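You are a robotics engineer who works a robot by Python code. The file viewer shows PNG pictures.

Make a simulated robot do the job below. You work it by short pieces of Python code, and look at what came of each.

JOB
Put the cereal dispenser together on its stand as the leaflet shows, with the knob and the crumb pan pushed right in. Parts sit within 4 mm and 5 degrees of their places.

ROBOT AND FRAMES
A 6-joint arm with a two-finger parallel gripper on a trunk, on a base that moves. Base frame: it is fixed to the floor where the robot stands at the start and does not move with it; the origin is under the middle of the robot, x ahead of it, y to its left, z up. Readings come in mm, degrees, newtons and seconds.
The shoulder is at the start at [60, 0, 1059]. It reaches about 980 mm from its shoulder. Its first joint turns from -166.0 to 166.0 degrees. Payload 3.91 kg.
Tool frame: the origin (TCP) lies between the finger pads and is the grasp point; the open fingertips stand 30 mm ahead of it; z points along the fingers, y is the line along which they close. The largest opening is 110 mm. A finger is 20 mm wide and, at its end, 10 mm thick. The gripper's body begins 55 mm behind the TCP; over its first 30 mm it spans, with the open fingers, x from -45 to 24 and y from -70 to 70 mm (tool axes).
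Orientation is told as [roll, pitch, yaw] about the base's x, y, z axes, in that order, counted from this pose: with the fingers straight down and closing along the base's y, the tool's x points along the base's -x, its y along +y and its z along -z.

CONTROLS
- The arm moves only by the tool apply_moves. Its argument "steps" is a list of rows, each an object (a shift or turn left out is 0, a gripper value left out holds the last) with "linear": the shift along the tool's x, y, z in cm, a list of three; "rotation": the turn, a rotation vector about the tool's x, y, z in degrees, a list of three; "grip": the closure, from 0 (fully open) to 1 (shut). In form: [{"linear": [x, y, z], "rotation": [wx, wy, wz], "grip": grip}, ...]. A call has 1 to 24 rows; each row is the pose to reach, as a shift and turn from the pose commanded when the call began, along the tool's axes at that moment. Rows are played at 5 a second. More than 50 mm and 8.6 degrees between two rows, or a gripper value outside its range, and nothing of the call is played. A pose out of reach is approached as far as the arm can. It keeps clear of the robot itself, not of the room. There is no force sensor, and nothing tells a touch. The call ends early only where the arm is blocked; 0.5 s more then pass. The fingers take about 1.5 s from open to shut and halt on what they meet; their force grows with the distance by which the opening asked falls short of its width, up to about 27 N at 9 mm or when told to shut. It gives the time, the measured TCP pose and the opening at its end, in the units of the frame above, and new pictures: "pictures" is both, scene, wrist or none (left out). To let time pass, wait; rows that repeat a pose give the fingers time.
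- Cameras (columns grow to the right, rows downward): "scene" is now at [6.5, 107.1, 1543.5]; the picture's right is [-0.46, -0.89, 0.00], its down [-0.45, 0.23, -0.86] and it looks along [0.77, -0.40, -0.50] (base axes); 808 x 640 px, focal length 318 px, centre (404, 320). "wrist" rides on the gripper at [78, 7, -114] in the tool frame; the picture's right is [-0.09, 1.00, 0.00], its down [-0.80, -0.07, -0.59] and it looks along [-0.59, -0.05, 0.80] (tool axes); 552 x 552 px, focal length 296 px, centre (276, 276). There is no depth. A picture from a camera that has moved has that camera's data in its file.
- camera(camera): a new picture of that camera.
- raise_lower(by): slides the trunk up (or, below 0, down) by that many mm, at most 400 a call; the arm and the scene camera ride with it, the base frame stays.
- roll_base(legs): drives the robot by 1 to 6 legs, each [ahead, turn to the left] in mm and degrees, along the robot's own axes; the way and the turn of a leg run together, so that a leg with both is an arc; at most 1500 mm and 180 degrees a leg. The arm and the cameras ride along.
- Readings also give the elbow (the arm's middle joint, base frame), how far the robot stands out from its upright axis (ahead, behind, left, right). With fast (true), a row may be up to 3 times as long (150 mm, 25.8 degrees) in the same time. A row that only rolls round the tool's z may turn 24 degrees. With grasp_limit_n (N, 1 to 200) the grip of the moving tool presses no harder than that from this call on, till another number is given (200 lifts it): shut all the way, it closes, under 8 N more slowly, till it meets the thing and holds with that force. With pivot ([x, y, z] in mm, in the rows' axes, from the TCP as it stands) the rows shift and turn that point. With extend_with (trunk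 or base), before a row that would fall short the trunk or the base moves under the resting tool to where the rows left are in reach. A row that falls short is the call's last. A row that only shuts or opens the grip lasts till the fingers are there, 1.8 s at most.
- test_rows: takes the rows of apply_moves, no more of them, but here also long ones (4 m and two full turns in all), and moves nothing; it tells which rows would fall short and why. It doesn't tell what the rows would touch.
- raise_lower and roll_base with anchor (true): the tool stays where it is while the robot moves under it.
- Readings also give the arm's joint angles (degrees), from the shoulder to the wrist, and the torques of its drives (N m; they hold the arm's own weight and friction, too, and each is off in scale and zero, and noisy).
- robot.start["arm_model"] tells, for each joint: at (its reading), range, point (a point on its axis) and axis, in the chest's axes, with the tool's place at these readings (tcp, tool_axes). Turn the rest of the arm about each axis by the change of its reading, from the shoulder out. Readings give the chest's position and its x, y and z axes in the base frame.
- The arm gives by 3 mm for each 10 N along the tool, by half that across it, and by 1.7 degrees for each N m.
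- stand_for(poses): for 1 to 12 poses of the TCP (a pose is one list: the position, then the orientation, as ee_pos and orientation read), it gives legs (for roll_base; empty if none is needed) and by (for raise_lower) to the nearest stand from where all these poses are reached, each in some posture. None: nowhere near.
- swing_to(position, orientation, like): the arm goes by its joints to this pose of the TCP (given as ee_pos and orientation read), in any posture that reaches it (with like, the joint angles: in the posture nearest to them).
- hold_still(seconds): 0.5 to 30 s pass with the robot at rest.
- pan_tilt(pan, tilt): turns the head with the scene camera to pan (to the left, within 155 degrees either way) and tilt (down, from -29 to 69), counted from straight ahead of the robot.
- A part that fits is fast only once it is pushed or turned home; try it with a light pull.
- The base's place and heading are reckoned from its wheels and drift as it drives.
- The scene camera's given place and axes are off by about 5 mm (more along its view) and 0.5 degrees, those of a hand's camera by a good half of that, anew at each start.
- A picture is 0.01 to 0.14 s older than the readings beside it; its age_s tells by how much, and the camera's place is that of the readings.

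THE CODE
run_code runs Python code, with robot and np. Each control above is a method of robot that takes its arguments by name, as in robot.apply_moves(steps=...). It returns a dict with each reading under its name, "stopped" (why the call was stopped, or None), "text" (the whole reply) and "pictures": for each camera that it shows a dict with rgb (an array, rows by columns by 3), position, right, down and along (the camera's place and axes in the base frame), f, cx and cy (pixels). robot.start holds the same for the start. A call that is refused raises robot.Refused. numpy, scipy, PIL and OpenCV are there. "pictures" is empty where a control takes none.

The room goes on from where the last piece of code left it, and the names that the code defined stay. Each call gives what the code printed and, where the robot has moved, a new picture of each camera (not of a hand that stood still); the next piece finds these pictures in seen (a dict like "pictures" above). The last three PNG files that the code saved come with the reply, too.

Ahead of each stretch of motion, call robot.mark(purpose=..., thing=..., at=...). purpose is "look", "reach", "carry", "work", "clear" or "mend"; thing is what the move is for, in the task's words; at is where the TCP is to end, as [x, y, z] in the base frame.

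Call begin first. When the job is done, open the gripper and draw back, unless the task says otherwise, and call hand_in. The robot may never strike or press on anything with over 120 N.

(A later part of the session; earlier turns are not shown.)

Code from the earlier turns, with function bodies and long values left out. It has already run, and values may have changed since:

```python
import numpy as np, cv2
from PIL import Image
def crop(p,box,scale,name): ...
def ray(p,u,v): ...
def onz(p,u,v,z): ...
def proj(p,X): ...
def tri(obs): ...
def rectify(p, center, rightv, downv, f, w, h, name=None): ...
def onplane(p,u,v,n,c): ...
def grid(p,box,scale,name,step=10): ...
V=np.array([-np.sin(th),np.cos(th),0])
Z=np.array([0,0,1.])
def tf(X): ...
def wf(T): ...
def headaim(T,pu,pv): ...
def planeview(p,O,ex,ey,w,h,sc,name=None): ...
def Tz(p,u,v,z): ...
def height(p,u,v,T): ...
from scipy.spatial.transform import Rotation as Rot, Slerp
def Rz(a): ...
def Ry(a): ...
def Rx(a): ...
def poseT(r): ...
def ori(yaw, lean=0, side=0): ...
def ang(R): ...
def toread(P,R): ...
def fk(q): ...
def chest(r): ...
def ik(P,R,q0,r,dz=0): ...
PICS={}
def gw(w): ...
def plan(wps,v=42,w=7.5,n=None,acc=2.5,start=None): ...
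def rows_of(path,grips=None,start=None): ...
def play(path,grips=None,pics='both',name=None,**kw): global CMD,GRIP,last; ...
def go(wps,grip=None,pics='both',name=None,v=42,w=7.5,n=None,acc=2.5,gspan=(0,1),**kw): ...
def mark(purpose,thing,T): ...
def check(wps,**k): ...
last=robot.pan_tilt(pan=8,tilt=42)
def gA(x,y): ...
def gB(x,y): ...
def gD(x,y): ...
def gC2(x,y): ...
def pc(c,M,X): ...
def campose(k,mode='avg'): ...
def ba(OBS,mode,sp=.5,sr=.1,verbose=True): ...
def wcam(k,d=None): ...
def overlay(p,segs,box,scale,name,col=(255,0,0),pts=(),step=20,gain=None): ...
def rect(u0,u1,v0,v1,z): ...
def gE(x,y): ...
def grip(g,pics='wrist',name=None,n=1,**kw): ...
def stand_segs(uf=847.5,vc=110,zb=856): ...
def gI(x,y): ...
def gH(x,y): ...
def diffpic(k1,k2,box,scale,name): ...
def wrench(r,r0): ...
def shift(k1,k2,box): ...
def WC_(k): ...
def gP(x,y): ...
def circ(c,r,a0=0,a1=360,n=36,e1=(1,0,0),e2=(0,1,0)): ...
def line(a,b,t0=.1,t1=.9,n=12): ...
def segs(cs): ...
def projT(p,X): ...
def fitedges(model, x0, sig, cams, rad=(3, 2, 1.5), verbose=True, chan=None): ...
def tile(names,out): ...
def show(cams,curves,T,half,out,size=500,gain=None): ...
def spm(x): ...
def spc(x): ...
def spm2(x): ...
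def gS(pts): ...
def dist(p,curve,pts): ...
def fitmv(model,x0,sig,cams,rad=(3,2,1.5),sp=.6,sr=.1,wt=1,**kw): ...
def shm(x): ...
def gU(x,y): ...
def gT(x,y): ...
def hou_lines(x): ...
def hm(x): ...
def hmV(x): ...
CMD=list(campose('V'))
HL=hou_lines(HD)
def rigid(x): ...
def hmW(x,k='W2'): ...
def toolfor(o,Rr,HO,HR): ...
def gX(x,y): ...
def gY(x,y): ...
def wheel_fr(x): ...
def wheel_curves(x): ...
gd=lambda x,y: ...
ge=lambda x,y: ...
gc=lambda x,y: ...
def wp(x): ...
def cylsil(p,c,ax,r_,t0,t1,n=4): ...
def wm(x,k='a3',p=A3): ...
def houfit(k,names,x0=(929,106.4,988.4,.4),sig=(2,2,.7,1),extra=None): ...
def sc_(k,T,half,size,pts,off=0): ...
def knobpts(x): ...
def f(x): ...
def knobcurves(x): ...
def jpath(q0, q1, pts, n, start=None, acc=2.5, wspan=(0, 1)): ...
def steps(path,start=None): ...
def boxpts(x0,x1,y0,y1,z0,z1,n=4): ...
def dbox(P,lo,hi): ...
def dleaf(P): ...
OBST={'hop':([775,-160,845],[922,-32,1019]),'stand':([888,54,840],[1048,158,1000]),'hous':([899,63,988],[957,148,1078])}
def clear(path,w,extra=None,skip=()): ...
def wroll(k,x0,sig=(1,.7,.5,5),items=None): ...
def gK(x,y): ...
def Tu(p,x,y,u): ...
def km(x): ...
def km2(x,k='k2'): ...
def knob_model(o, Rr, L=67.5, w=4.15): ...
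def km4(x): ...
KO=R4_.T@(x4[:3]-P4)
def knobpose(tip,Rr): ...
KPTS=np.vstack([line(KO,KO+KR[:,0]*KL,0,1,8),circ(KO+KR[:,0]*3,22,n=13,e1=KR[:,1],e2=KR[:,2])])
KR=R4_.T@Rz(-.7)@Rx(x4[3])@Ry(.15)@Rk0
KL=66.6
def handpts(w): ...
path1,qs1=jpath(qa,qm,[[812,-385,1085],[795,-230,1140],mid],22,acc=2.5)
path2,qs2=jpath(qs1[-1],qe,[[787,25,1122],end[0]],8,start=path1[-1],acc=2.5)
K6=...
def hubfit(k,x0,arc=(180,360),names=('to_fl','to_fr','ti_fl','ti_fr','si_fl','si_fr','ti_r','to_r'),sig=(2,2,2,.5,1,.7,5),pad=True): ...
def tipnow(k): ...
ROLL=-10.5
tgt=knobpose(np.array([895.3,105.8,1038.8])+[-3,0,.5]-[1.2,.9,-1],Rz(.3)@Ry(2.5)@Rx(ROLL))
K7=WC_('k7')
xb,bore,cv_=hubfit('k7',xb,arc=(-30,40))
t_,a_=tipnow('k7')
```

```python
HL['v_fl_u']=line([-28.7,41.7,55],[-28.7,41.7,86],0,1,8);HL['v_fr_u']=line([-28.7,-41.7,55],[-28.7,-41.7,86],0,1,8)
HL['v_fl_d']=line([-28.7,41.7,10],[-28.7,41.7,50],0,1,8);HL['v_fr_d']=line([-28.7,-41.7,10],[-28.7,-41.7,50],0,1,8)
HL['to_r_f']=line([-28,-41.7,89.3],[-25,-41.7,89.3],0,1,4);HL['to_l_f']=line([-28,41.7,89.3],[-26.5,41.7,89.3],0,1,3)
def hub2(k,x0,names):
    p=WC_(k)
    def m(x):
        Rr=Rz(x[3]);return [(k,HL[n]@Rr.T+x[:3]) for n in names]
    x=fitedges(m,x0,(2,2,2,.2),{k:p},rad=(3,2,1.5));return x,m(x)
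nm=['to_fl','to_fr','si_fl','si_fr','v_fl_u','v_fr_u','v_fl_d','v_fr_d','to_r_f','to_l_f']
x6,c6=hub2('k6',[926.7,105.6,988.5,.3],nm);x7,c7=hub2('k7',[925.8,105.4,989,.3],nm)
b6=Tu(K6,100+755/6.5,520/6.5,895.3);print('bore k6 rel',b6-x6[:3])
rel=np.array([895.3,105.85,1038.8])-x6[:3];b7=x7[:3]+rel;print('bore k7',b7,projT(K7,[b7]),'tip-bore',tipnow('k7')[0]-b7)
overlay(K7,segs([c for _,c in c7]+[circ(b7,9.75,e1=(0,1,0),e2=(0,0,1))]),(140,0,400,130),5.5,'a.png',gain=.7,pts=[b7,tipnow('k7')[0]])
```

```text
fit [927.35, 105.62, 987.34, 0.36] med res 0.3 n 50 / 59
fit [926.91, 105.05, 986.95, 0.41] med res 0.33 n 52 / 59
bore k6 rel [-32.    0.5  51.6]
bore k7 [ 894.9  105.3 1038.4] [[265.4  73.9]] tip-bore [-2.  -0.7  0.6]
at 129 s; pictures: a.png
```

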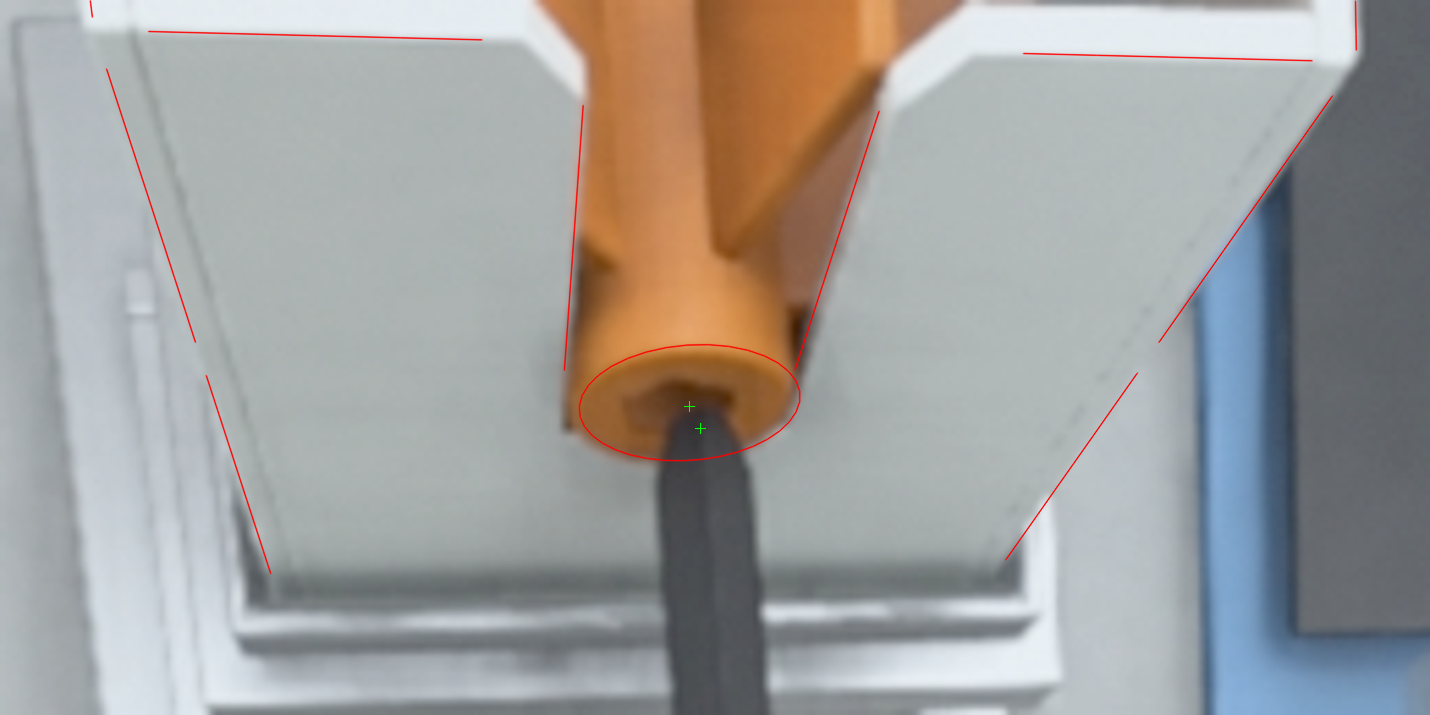

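```python
import inspect
np.set_printoptions(precision=2,suppress=True,linewidth=200)
Image.fromarray(PICS['k7']['wrist']['rgb']).resize((1104,1104),Image.BICUBIC).save('/tmp/w.png')
Image.fromarray(PICS['k7']['scene']['rgb']).resize((1616,1280),Image.BICUBIC).save('/tmp/s.png')
print(tipnow('k7'), CMD)
print(OBST)
```

```text
(array([ 892.84,  104.58, 1038.98]), array([  0.23,   2.5 , -10.53])) [array([ 798.71,  107.77, 1062.4 ]), array([[ 0.89,  0.01,  0.46],
       [ 0.09, -0.98, -0.16],
       [ 0.45,  0.18, -0.87]])]
{'hop': ([775, -160, 845], [922, -32, 1019]), 'stand': ([888, 54, 840], [1048, 158, 1000]), 'hous': ([899, 63, 988], [957, 148, 1078])}
at 129 s; pictures: w.png, s.png
```

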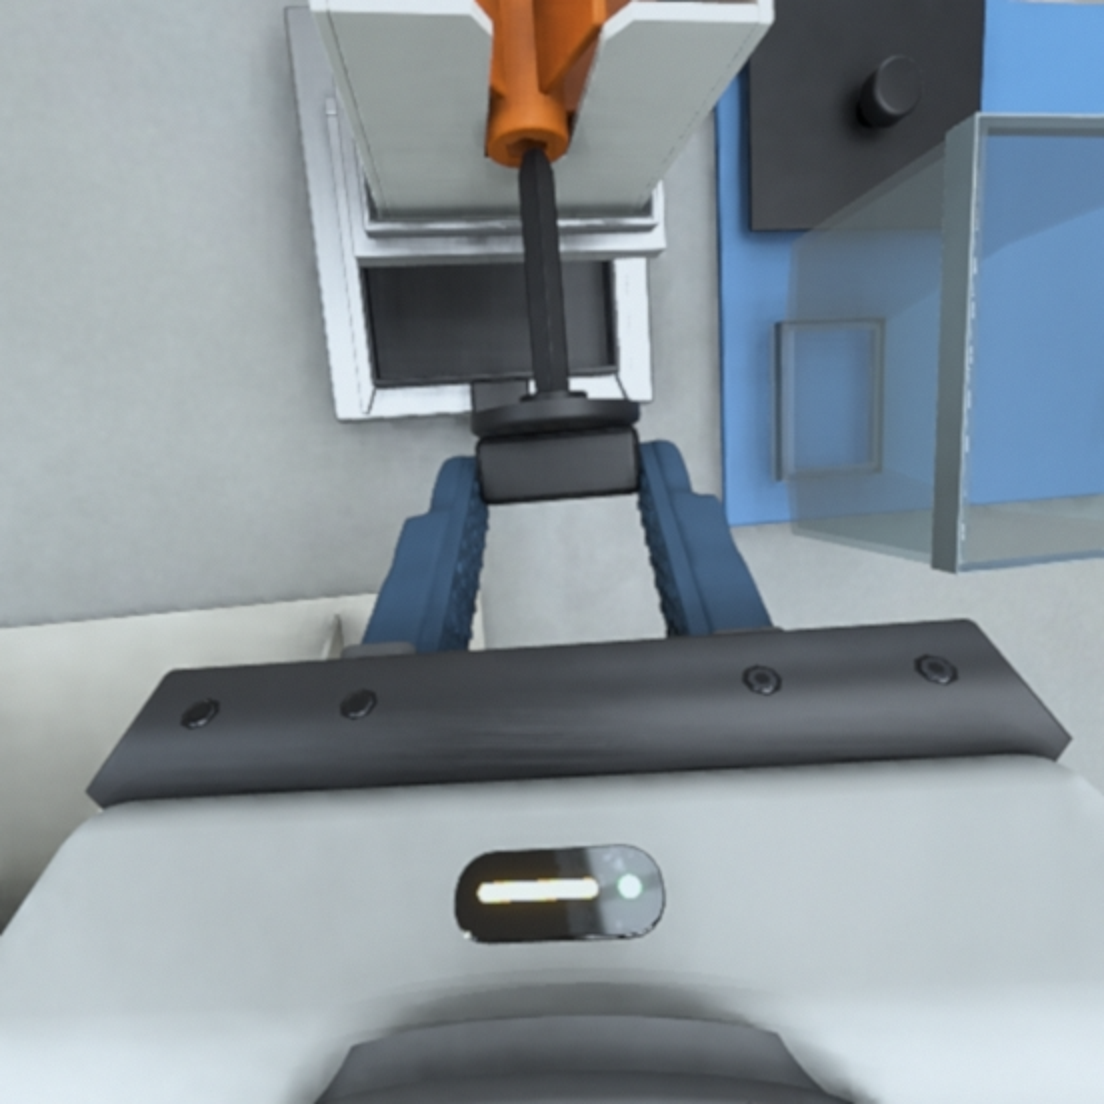

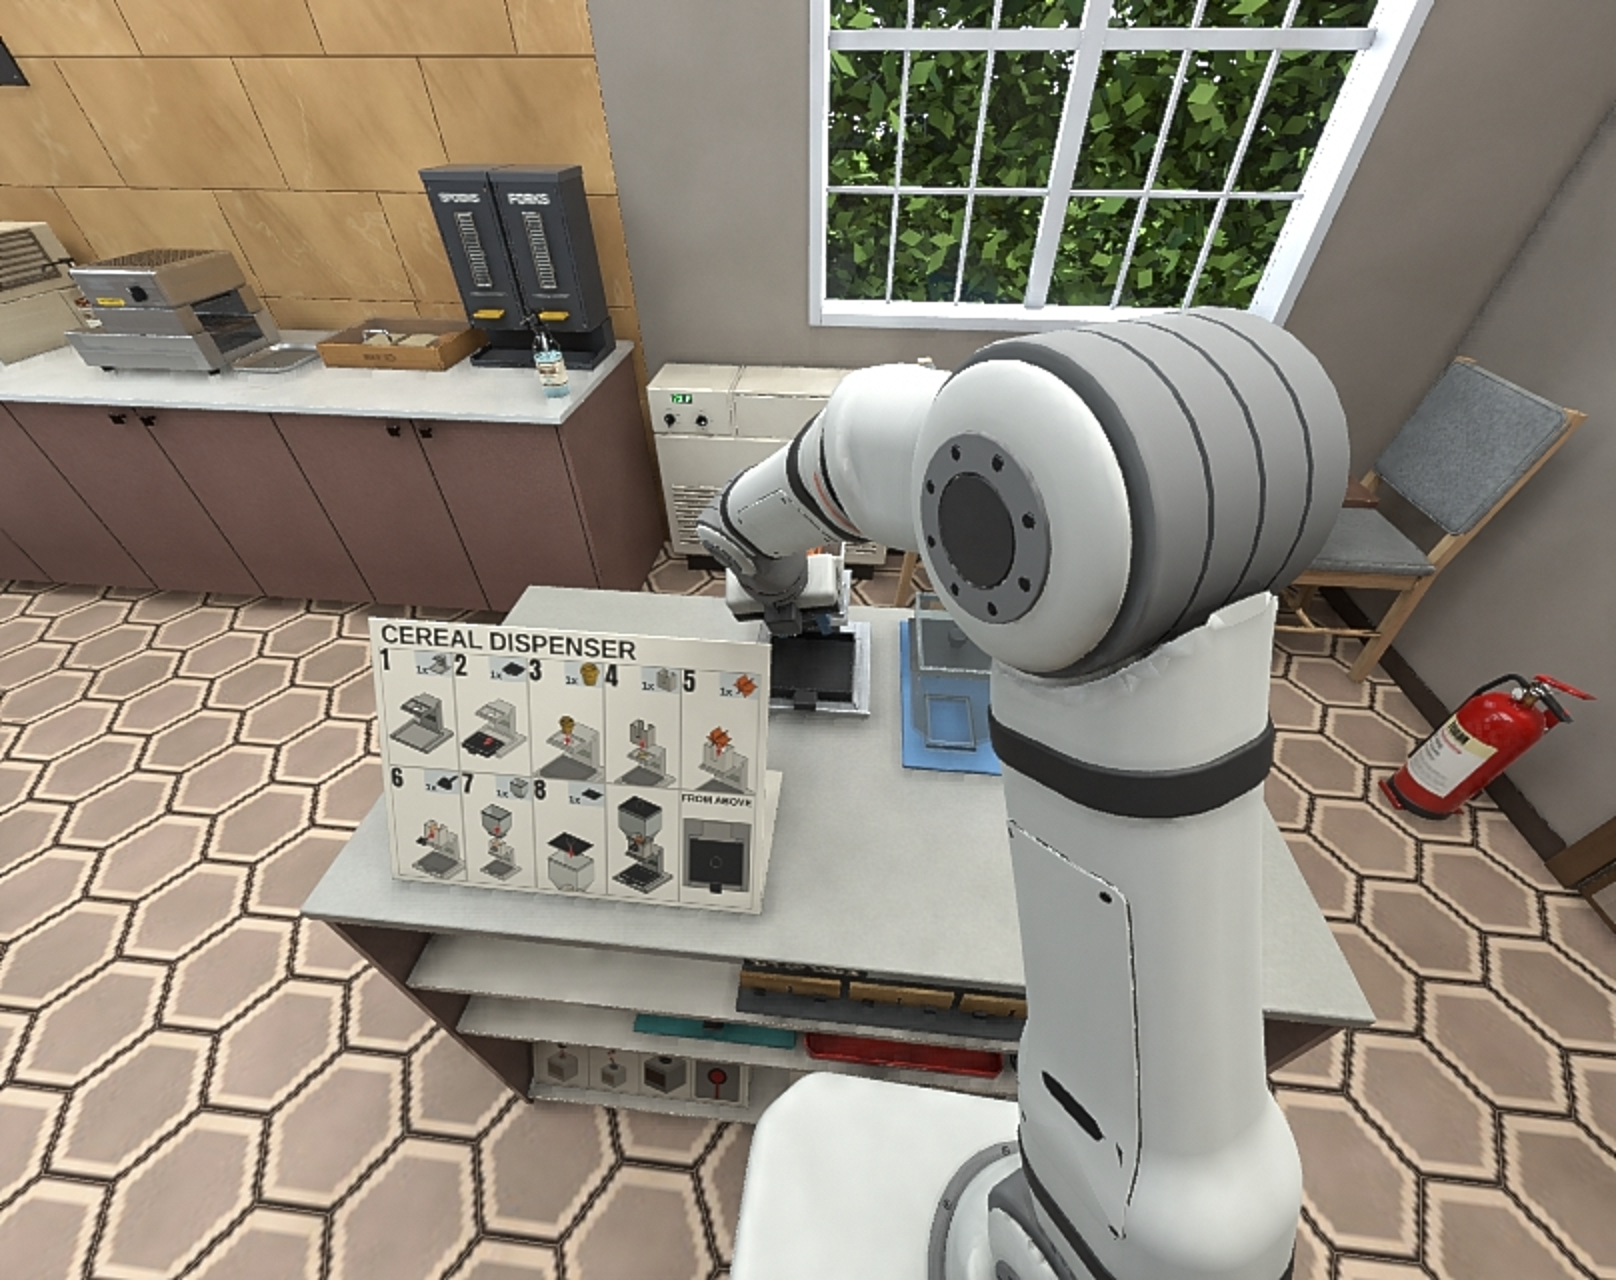

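```python
def KRr(p,roll=ROLL): return Rz(.3)@Ry(p)@Rx(roll)
end=knobpose([952,106.4,1040],KRr(0))
mark('work','knob',end[0])
r0k=PICS['k7']['r']
path=[knobpose([891.6,106.2,1040.3],KRr(2.5)),knobpose([892.6,106.6,1040.3],KRr(2.5)),knobpose([895.5,106.6,1040.3],KRr(2.4)),knobpose([899,106.6,1040.2],KRr(2.2)),knobpose([901,106.6,1040.2],KRr(2.0))]
play(path,None,'wrist','k8')
print(tipnow('k8'),wrench(PICS['k8']['r'],r0k))
tile_=[]
for k in ('k7','k8'):
    im=Image.fromarray(PICS[k]['wrist']['rgb']).crop((140,0,400,260)).resize((780,780),Image.BICUBIC);im.save('/tmp/_%s.bmp'%k);tile_.append('/tmp/_%s.bmp'%k)
tile(tile_,'/tmp/a.png')
```

```text
t 130.5 P [ 809.89  110.28 1060.5 ] ang [-174.05  -27.     11.9 ] err [ 1.47  0.82 -0.99] [ 0.04  0.16 -0.09] w 40.9 q [-33.8, 20.5, 0.0, 104.9, -35.4, 40.5, -127.3] tq [0.56, -17.89, 0.85, -8.77, -0.52, -0.36, -0.02]
(array([ 902.29,  107.29, 1039.38]), array([  0.17,   2.14, -10.47])) ('F', [-1.1, 1.8, 0.3], 'M', [-0.38, -0.13, -0.25])
at 131 s; pictures: scene, wrist, a.png
```

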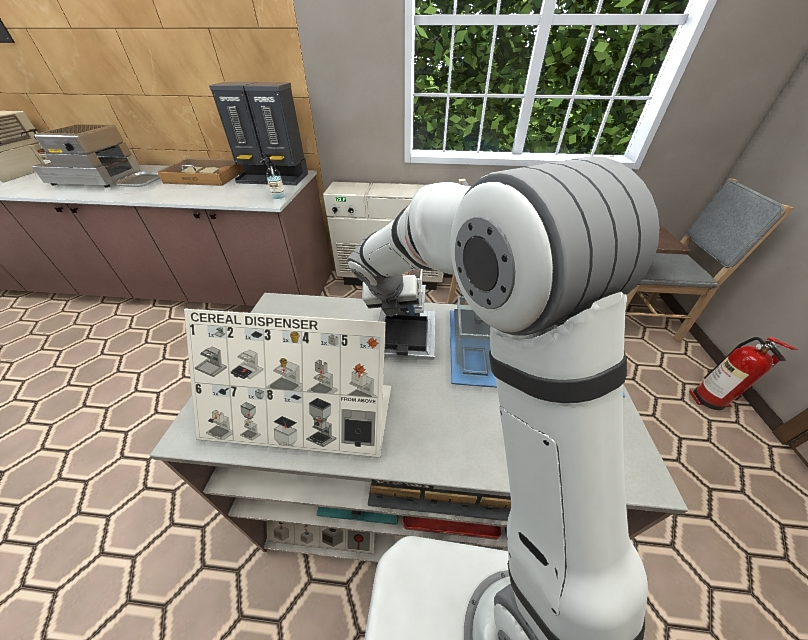

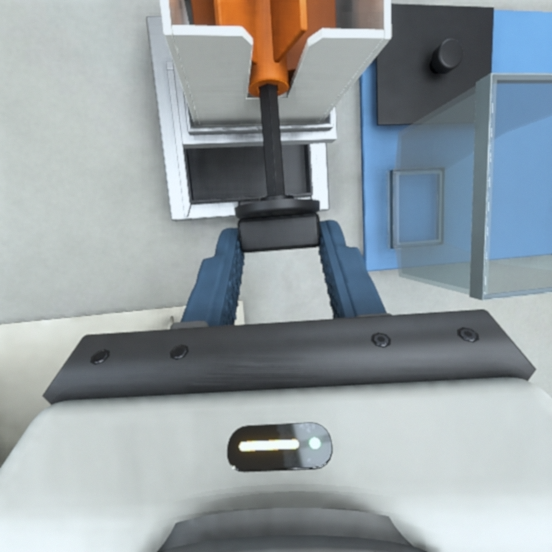

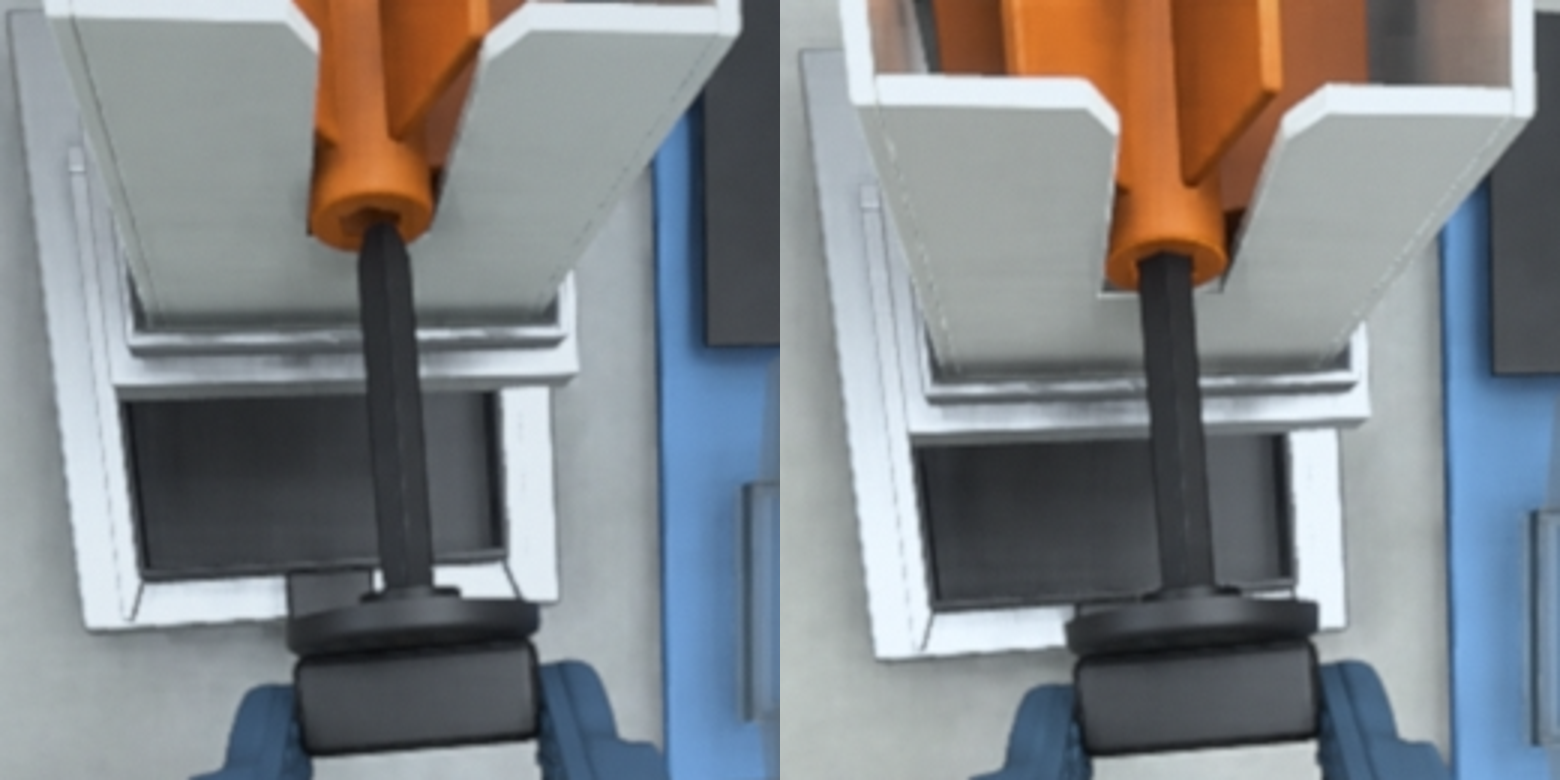

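```python
go([knobpose([912,106.0,1039.8],KRr(.6)),knobpose([925,105.8,1039.7],KRr(0)),knobpose([938,105.7,1039.7],KRr(0))],v=7,w=1.2,pics='wrist',name='k9',acc=1.5)
print(tipnow('k9'),wrench(PICS['k9']['r'],PICS['k8']['r']))
Image.fromarray(PICS['k9']['wrist']['rgb']).crop((120,0,420,300)).resize((1000,1000),Image.BICUBIC).save('/tmp/a.png')
```

```text
t 132.2 P [ 845.72  108.49 1056.4 ] ang [-173.65  -29.3    12.4 ] err [ 0.99 -0.07 -1.35] [-0.16 -0.18  0.07] w 40.9 q [-32.0, 24.1, 0.0, 100.6, -37.9, 39.1, -126.8] tq [-0.06, -19.82, 0.64, -8.31, -0.55, -0.24, 0.07]
(array([ 939.88,  105.12, 1038.58]), array([  0.29,  -0.18, -10.73])) ('F', [4.1, 0.7, -2.0], 'M', [-0.08, 0.52, -0.05])
at 132 s; pictures: scene, wrist, a.png
```

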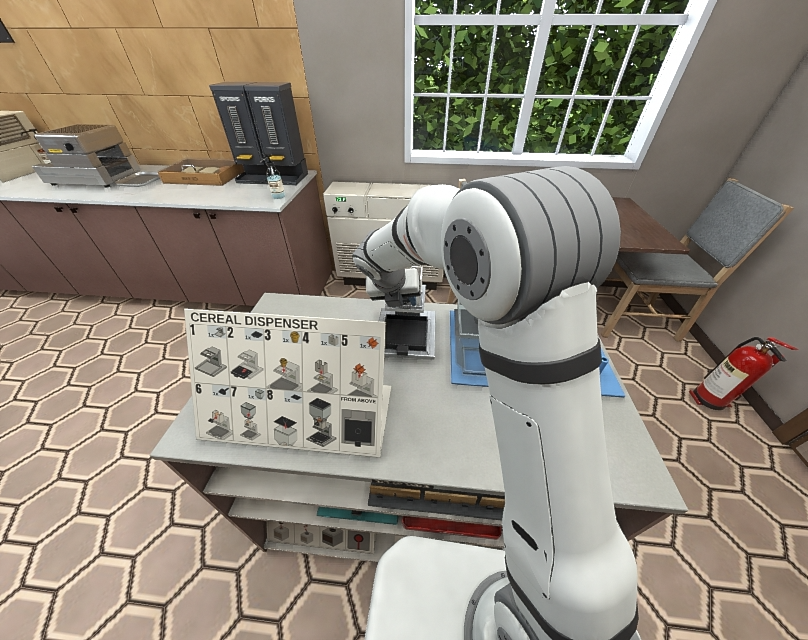

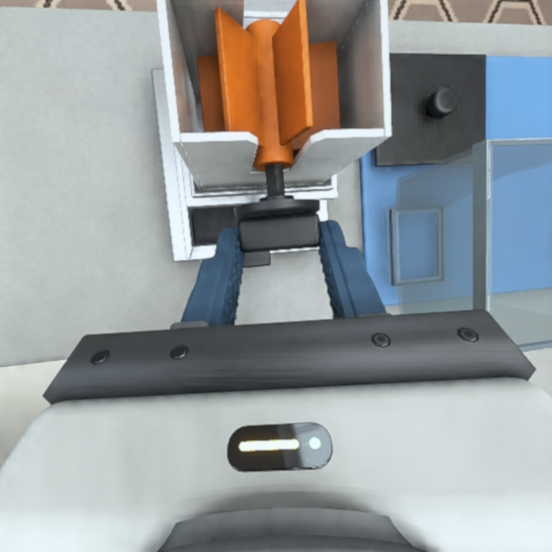

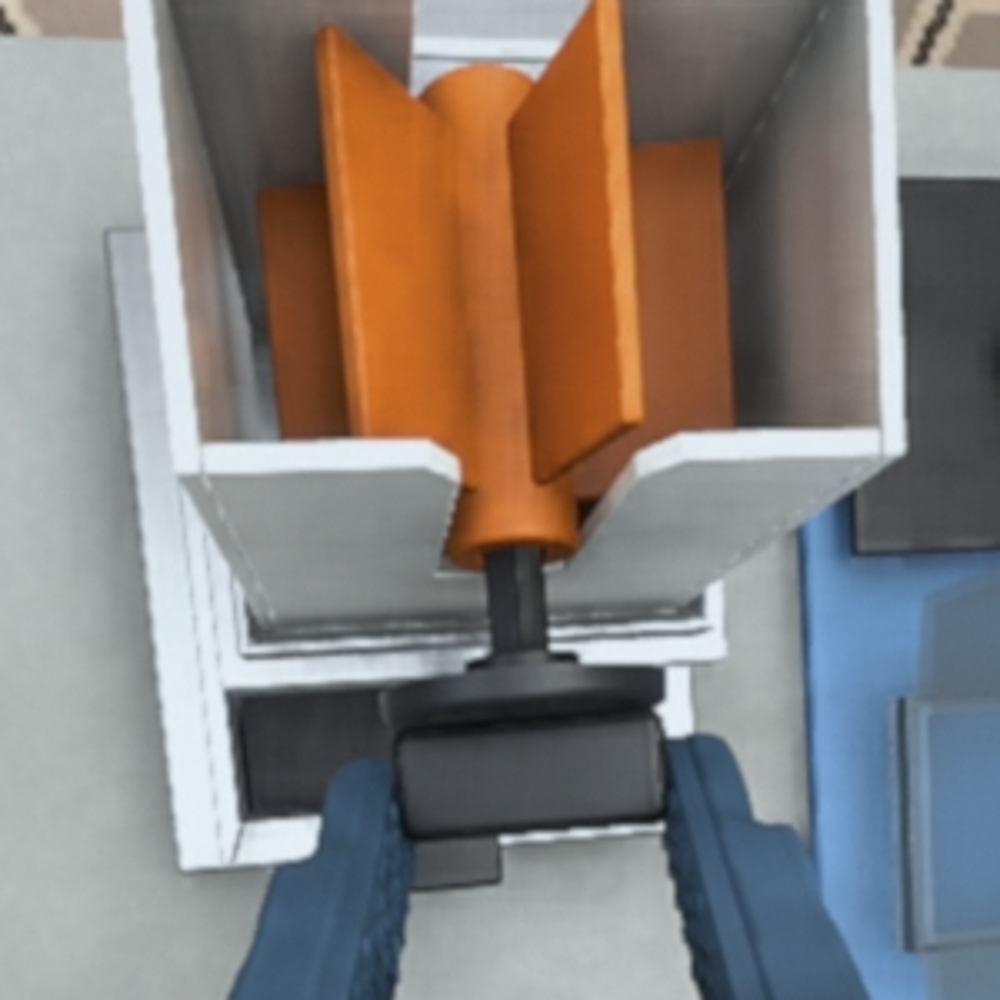

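```python
go([knobpose([951,105.9,1039.7],KRr(0,0))],v=5,w=3,pics='wrist',name='k10',acc=1.5)
print(tipnow('k10'),wrench(PICS['k10']['r'],PICS['k9']['r']))
Image.fromarray(PICS['k10']['wrist']['rgb']).crop((120,0,420,300)).resize((1000,1000),Image.BICUBIC).save('/tmp/a.png')
```

```text
t 133.7 P [ 858.76  107.38 1057.6 ] ang [-179.85  -30.      0.1 ] err [ 1.    1.96 -0.46] [ 0.05 -0.32 -0.07] w 40.9 q [-27.9, 23.2, 0.0, 101.4, -25.3, 30.3, -135.5] tq [0.07, -19.97, 0.42, -8.19, -0.25, -0.56, 0.0]
(array([ 952.18,  106.98, 1039.36]), array([ 0.21, -0.32,  0.03])) ('F', [-0.2, 0.6, 0.2], 'M', [-0.61, -0.19, -0.41])
at 134 s; pictures: scene, wrist, a.png
```

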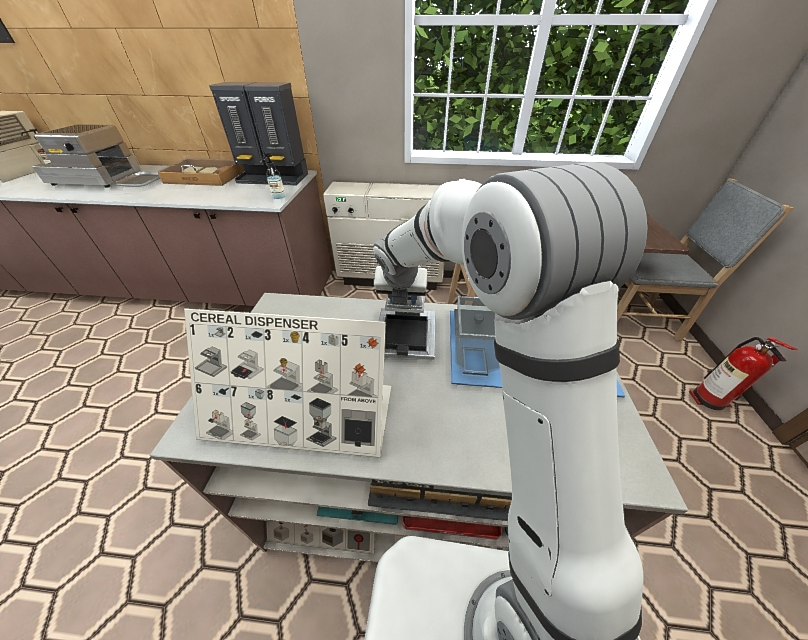

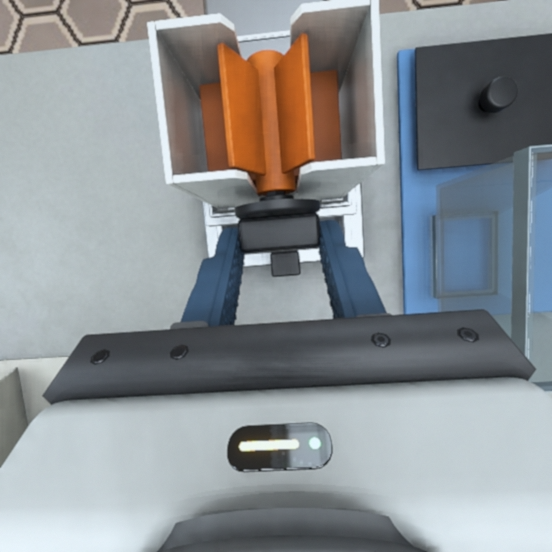

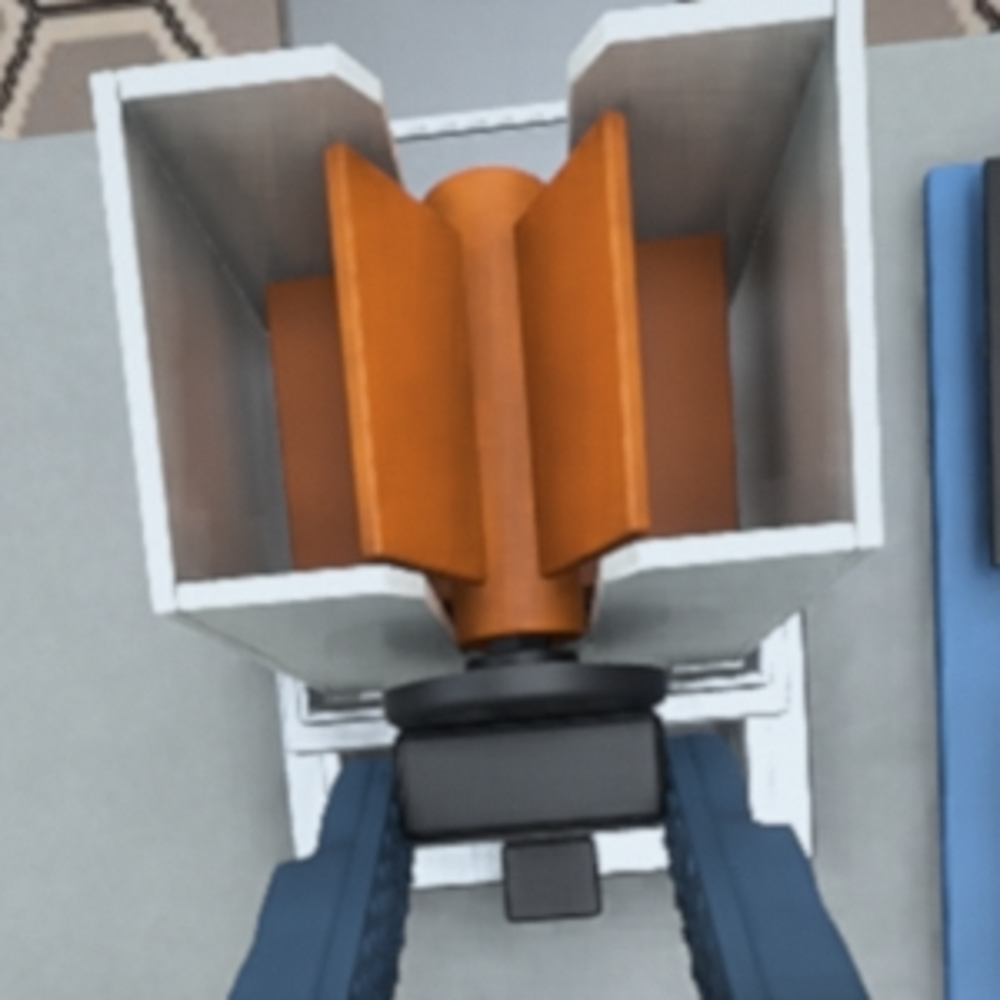

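```python
go([knobpose([955.5,105.2,1039.3],KRr(0.2,0))],n=4,pics='wrist',name='k11',acc=1)
print(tipnow('k11'),wrench(PICS['k11']['r'],PICS['k10']['r']))
tile_=[]
for k in ('k10','k11'):
    im=Image.fromarray(PICS[k]['wrist']['rgb']).crop((140,0,400,260)).resize((780,780),Image.BICUBIC);im.save('/tmp/_%s.bmp'%k);tile_.append('/tmp/_%s.bmp'%k)
tile(tile_,'/tmp/a.png')
```

```text
t 134.7 P [ 863.34  106.59 1057.4 ] ang [-179.85  -29.3     0.2 ] err [ 1.03  1.88 -0.58] [-0.04  0.18 -0.12] w 40.9 q [-27.7, 23.8, 0.0, 100.2, -24.0, 31.3, -136.9] tq [0.31, -19.47, 0.49, -9.25, -0.25, -0.5, -0.02]
(array([ 956.35,  106.81, 1039.1 ]), array([ 0.16,  0.33, -0.05])) ('F', [-2.6, -0.7, -0.6], 'M', [0.17, -0.53, 0.09])
at 135 s; pictures: scene, wrist, a.png
```

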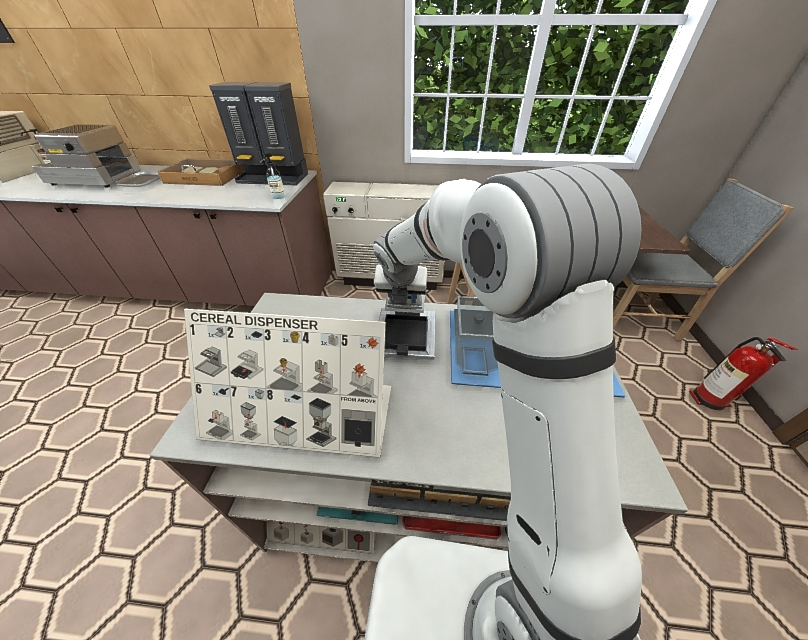

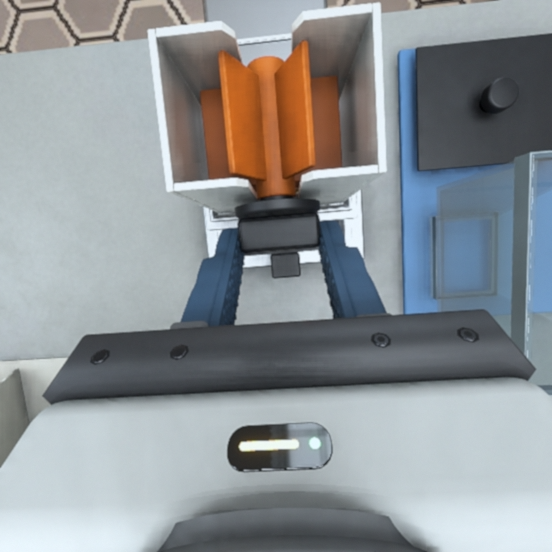

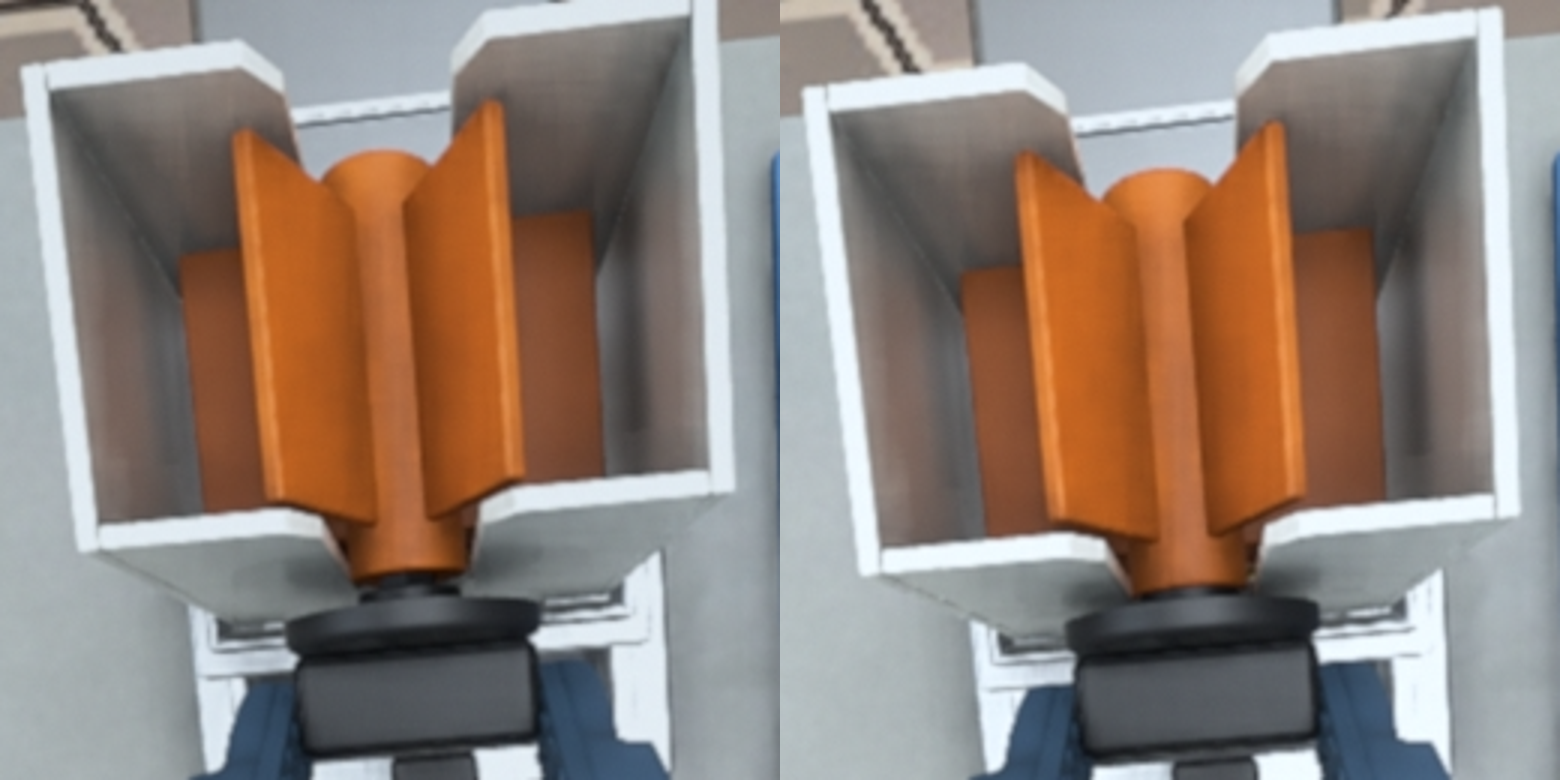

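```python
print({k:(v[0].round(1).tolist(),v[-1].round(1).tolist()) for k,v in HL.items()})
```

```text
{'to_r': ([-21.8, -41.7, 89.3], [21.8, -41.7, 89.3]), 'ti_r': ([-19.6, -38.7, 89.3], [19.6, -38.7, 89.3]), 'b_r': ([-21.8, -41.7, 0.0], [21.8, -41.7, 0.0]), 'to_fr': ([-28.7, -17.9, 89.3], [-28.7, -38.5, 89.3]), 'ti_fr': ([-25.7, -17.6, 89.3], [-25.7, -35.9, 89.3]), 'v_fr': ([-28.7, -41.7, 10.7], [-28.7, -41.7, 78.6]), 'so_fr': ([-28.7, -10.7, 44.7], [-28.7, -10.7, 78.9]), 'si_fr': ([-25.7, -10.7, 44.7], [-25.7, -10.7, 78.9]), 'to_br': ([28.7, -17.9, 89.3], [28.7, -38.5, 89.3]), 'ti_br': ([25.7, -17.6, 89.3], [25.7, -35.9, 89.3]), 'v_br': ([28.7, -41.7, 10.7], [28.7, -41.7, 78.6]), 'so_br': ([28.7, -10.7, 44.7], [28.7, -10.7, 78.9]), 'si_br': ([25.7, -10.7, 44.7], [25.7, -10.7, 78.9]), 'to_l': ([-21.8, 41.7, 89.3], [21.8, 41.7, 89.3]), 'ti_l': ([-19.6, 38.7, 89.3], [19.6, 38.7, 89.3]), 'b_l': ([-21.8, 41.7, 0.0], [21.8, 41.7, 0.0]), 'to_fl': ([-28.7, 17.9, 89.3], [-28.7, 38.5, 89.3]), 'ti_fl': ([-25.7, 17.6, 89.3], [-25.7, 35.9, 89.3]), 'v_fl': ([-28.7, 41.7, 10.7], [-28.7, 41.7, 78.6]), 'so_fl': ([-28.7, 10.7, 44.7], [-28.7, 10.7, 78.9]), 'si_fl': ([-25.7, 10.7, 44.7], [-25.7, 10.7, 78.9]), 'to_bl': ([28.7, 17.9, 89.3], [28.7, 38.5, 89.3]), 'ti_bl': ([25.7, 17.6, 89.3], [25.7, 35.9, 89.3]), 'v_bl': ([28.7, 41.7, 10.7], [28.7, 41.7, 78.6]), 'so_bl': ([28.7, 10.7, 44.7], [28.7, 10.7, 78.9]), 'si_bl': ([25.7, 10.7, 44.7], [25.7, 10.7, 78.9]), 'b_f': ([-28.7, -31.7, 0.0], [-28.7, 31.7, 0.0]), 'sbo_f': ([-28.7, -8.1, 39.3], [-28.7, 8.1, 39.3]), 'sbi_f': ([-25.7, -8.1, 39.3], [-25.7, 8.1, 39.3]), 'b_b': ([28.7, -31.7, 0.0], [28.7, 31.7, 0.0]), 'sbo_b': ([28.7, -8.1, 39.3], [28.7, 8.1, 39.3]), 'sbi_b': ([25.7, -8.1, 39.3], [25.7, 8.1, 39.3]), 'ti_fl2': ([-25.8, 22.0, 89.3],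 [-25.8, 37.0, 89.3]), 'ti_bl2': ([25.8, 22.0, 89.3], [25.8, 37.0, 89.3]), 'v_fl_u': ([-28.7, 41.7, 55.0], [-28.7, 41.7, 86.0]), 'v_fr_u': ([-28.7, -41.7, 55.0], [-28.7, -41.7, 86.0]), 'v_fl_d': ([-28.7, 41.7, 10.0], [-28.7, 41.7, 50.0]), 'v_fr_d': ([-28.7, -41.7, 10.0], [-28.7, -41.7, 50.0]), 'to_r_f': ([-28.0, -41.7, 89.3], [-25.0, -41.7, 89.3]), 'to_l_f': ([-28.0, 41.7, 89.3], [-26.5, 41.7, 89.3])}
at 135 s; pictures: none, as the robot has not moved
```

```python
TOPN=['to_r','to_l','to_fr','to_fl','ti_fr','ti_fl','to_br','to_bl','ti_br','ti_bl','ti_r','ti_l']
for k in ('k8','k9','k10','k11'):
    x,m=houfit(k,TOPN,x0=(928,106,988.4,.3),sig=(2,2,.7,1))
overlay(WC_('k11'),segs([c for _,c in m]),(120,0,420,300),3.4,'/tmp/a.png')
print(shift('k10','k11',(420,60,540,150)),shift('k10','k11',(150,150,240,195)),shift('k10','k11',(255,60,290,170)),shift('k10','k11',(240,205,320,245)))
```

```text
fit [928.0, 106.41, 988.55, 0.19] med res 0.09 n 3 / 72
fit [928.0, 105.37, 987.57, 0.1] med res 0.17 n 28 / 72
fit [927.08, 106.42, 987.65, 0.24] med res 0.2 n 68 / 72
fit [928.5, 106.1, 988.55, 0.23] med res 0.19 n 72 / 72
[1.01, 1.8] [0.8, 8.02] [0.44, 5.53] [-0.06, 0.09]
at 135 s; pictures: a.png
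```

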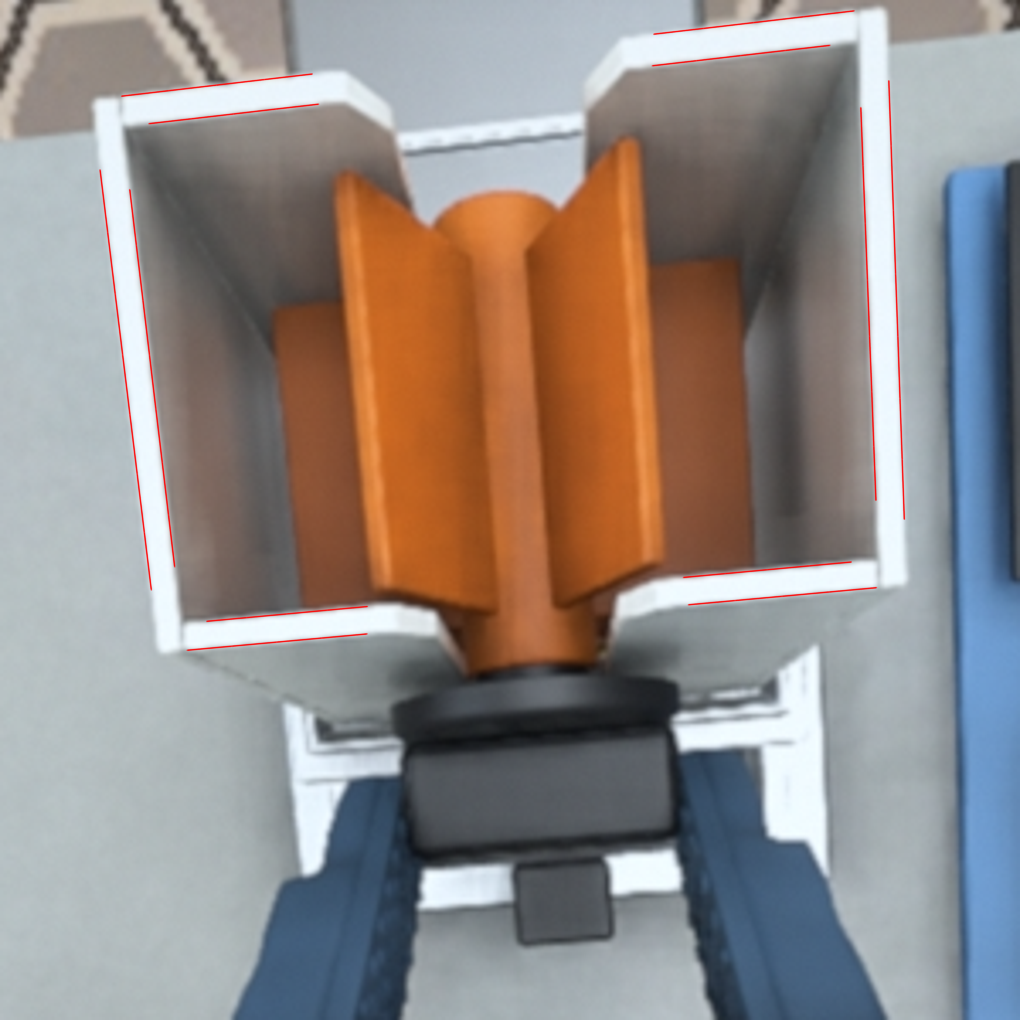

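```python
go([knobpose([958.5,105.0,1039.3],KRr(0.1,0))],n=3,pics='wrist',name='k12',acc=1)
print(tipnow('k12'),wrench(PICS['k12']['r'],PICS['k11']['r']))
tile_=[]
for k in ('k11','k12'):
    im=Image.fromarray(PICS[k]['wrist']['rgb']).crop((140,0,400,260)).resize((780,780),Image.BICUBIC);im.save('/tmp/_%s.bmp'%k);tile_.append('/tmp/_%s.bmp'%k)
tile(tile_,'/tmp/a.png')
x,m=houfit('k12',TOPN,x0=(929.5,106,988.4,.3),sig=(2,2,.7,1))
print(shift('k11','k12',(420,60,540,150)),shift('k11','k12',(150,150,240,195)),shift('k11','k12',(255,50,290,180)),shift('k11','k12',(240,205,320,245)))
diffpic('k11','k12',(140,0,400,290),3.6,'/tmp/b.png')
```

```text
t 135.5 P [ 863.53  106.34 1057.  ] ang [-179.65  -29.5     0.1 ] err [-1.75  1.82 -0.82] [0.04 0.08 0.13] w 40.9 q [-27.5, 23.9, 0.0, 100.2, -23.6, 31.1, -137.6] tq [2.13, -19.94, 0.61, -10.07, -0.71, -1.02, 0.04]
(array([ 956.85,  106.24, 1038.56]), array([0.41, 0.2 , 0.02])) ('F', [-3.4, 1.9, 0.2], 'M', [-0.06, 0.41, 0.02])
fit [929.8, 105.95, 988.0, 0.24] med res 0.39 n 71 / 72
[0.24, 1.52] [-2.58, -3.04] [-0.09, -0.51] [0.07, -0.02]
at 135 s; pictures: scene, wrist, a.png, b.png
```

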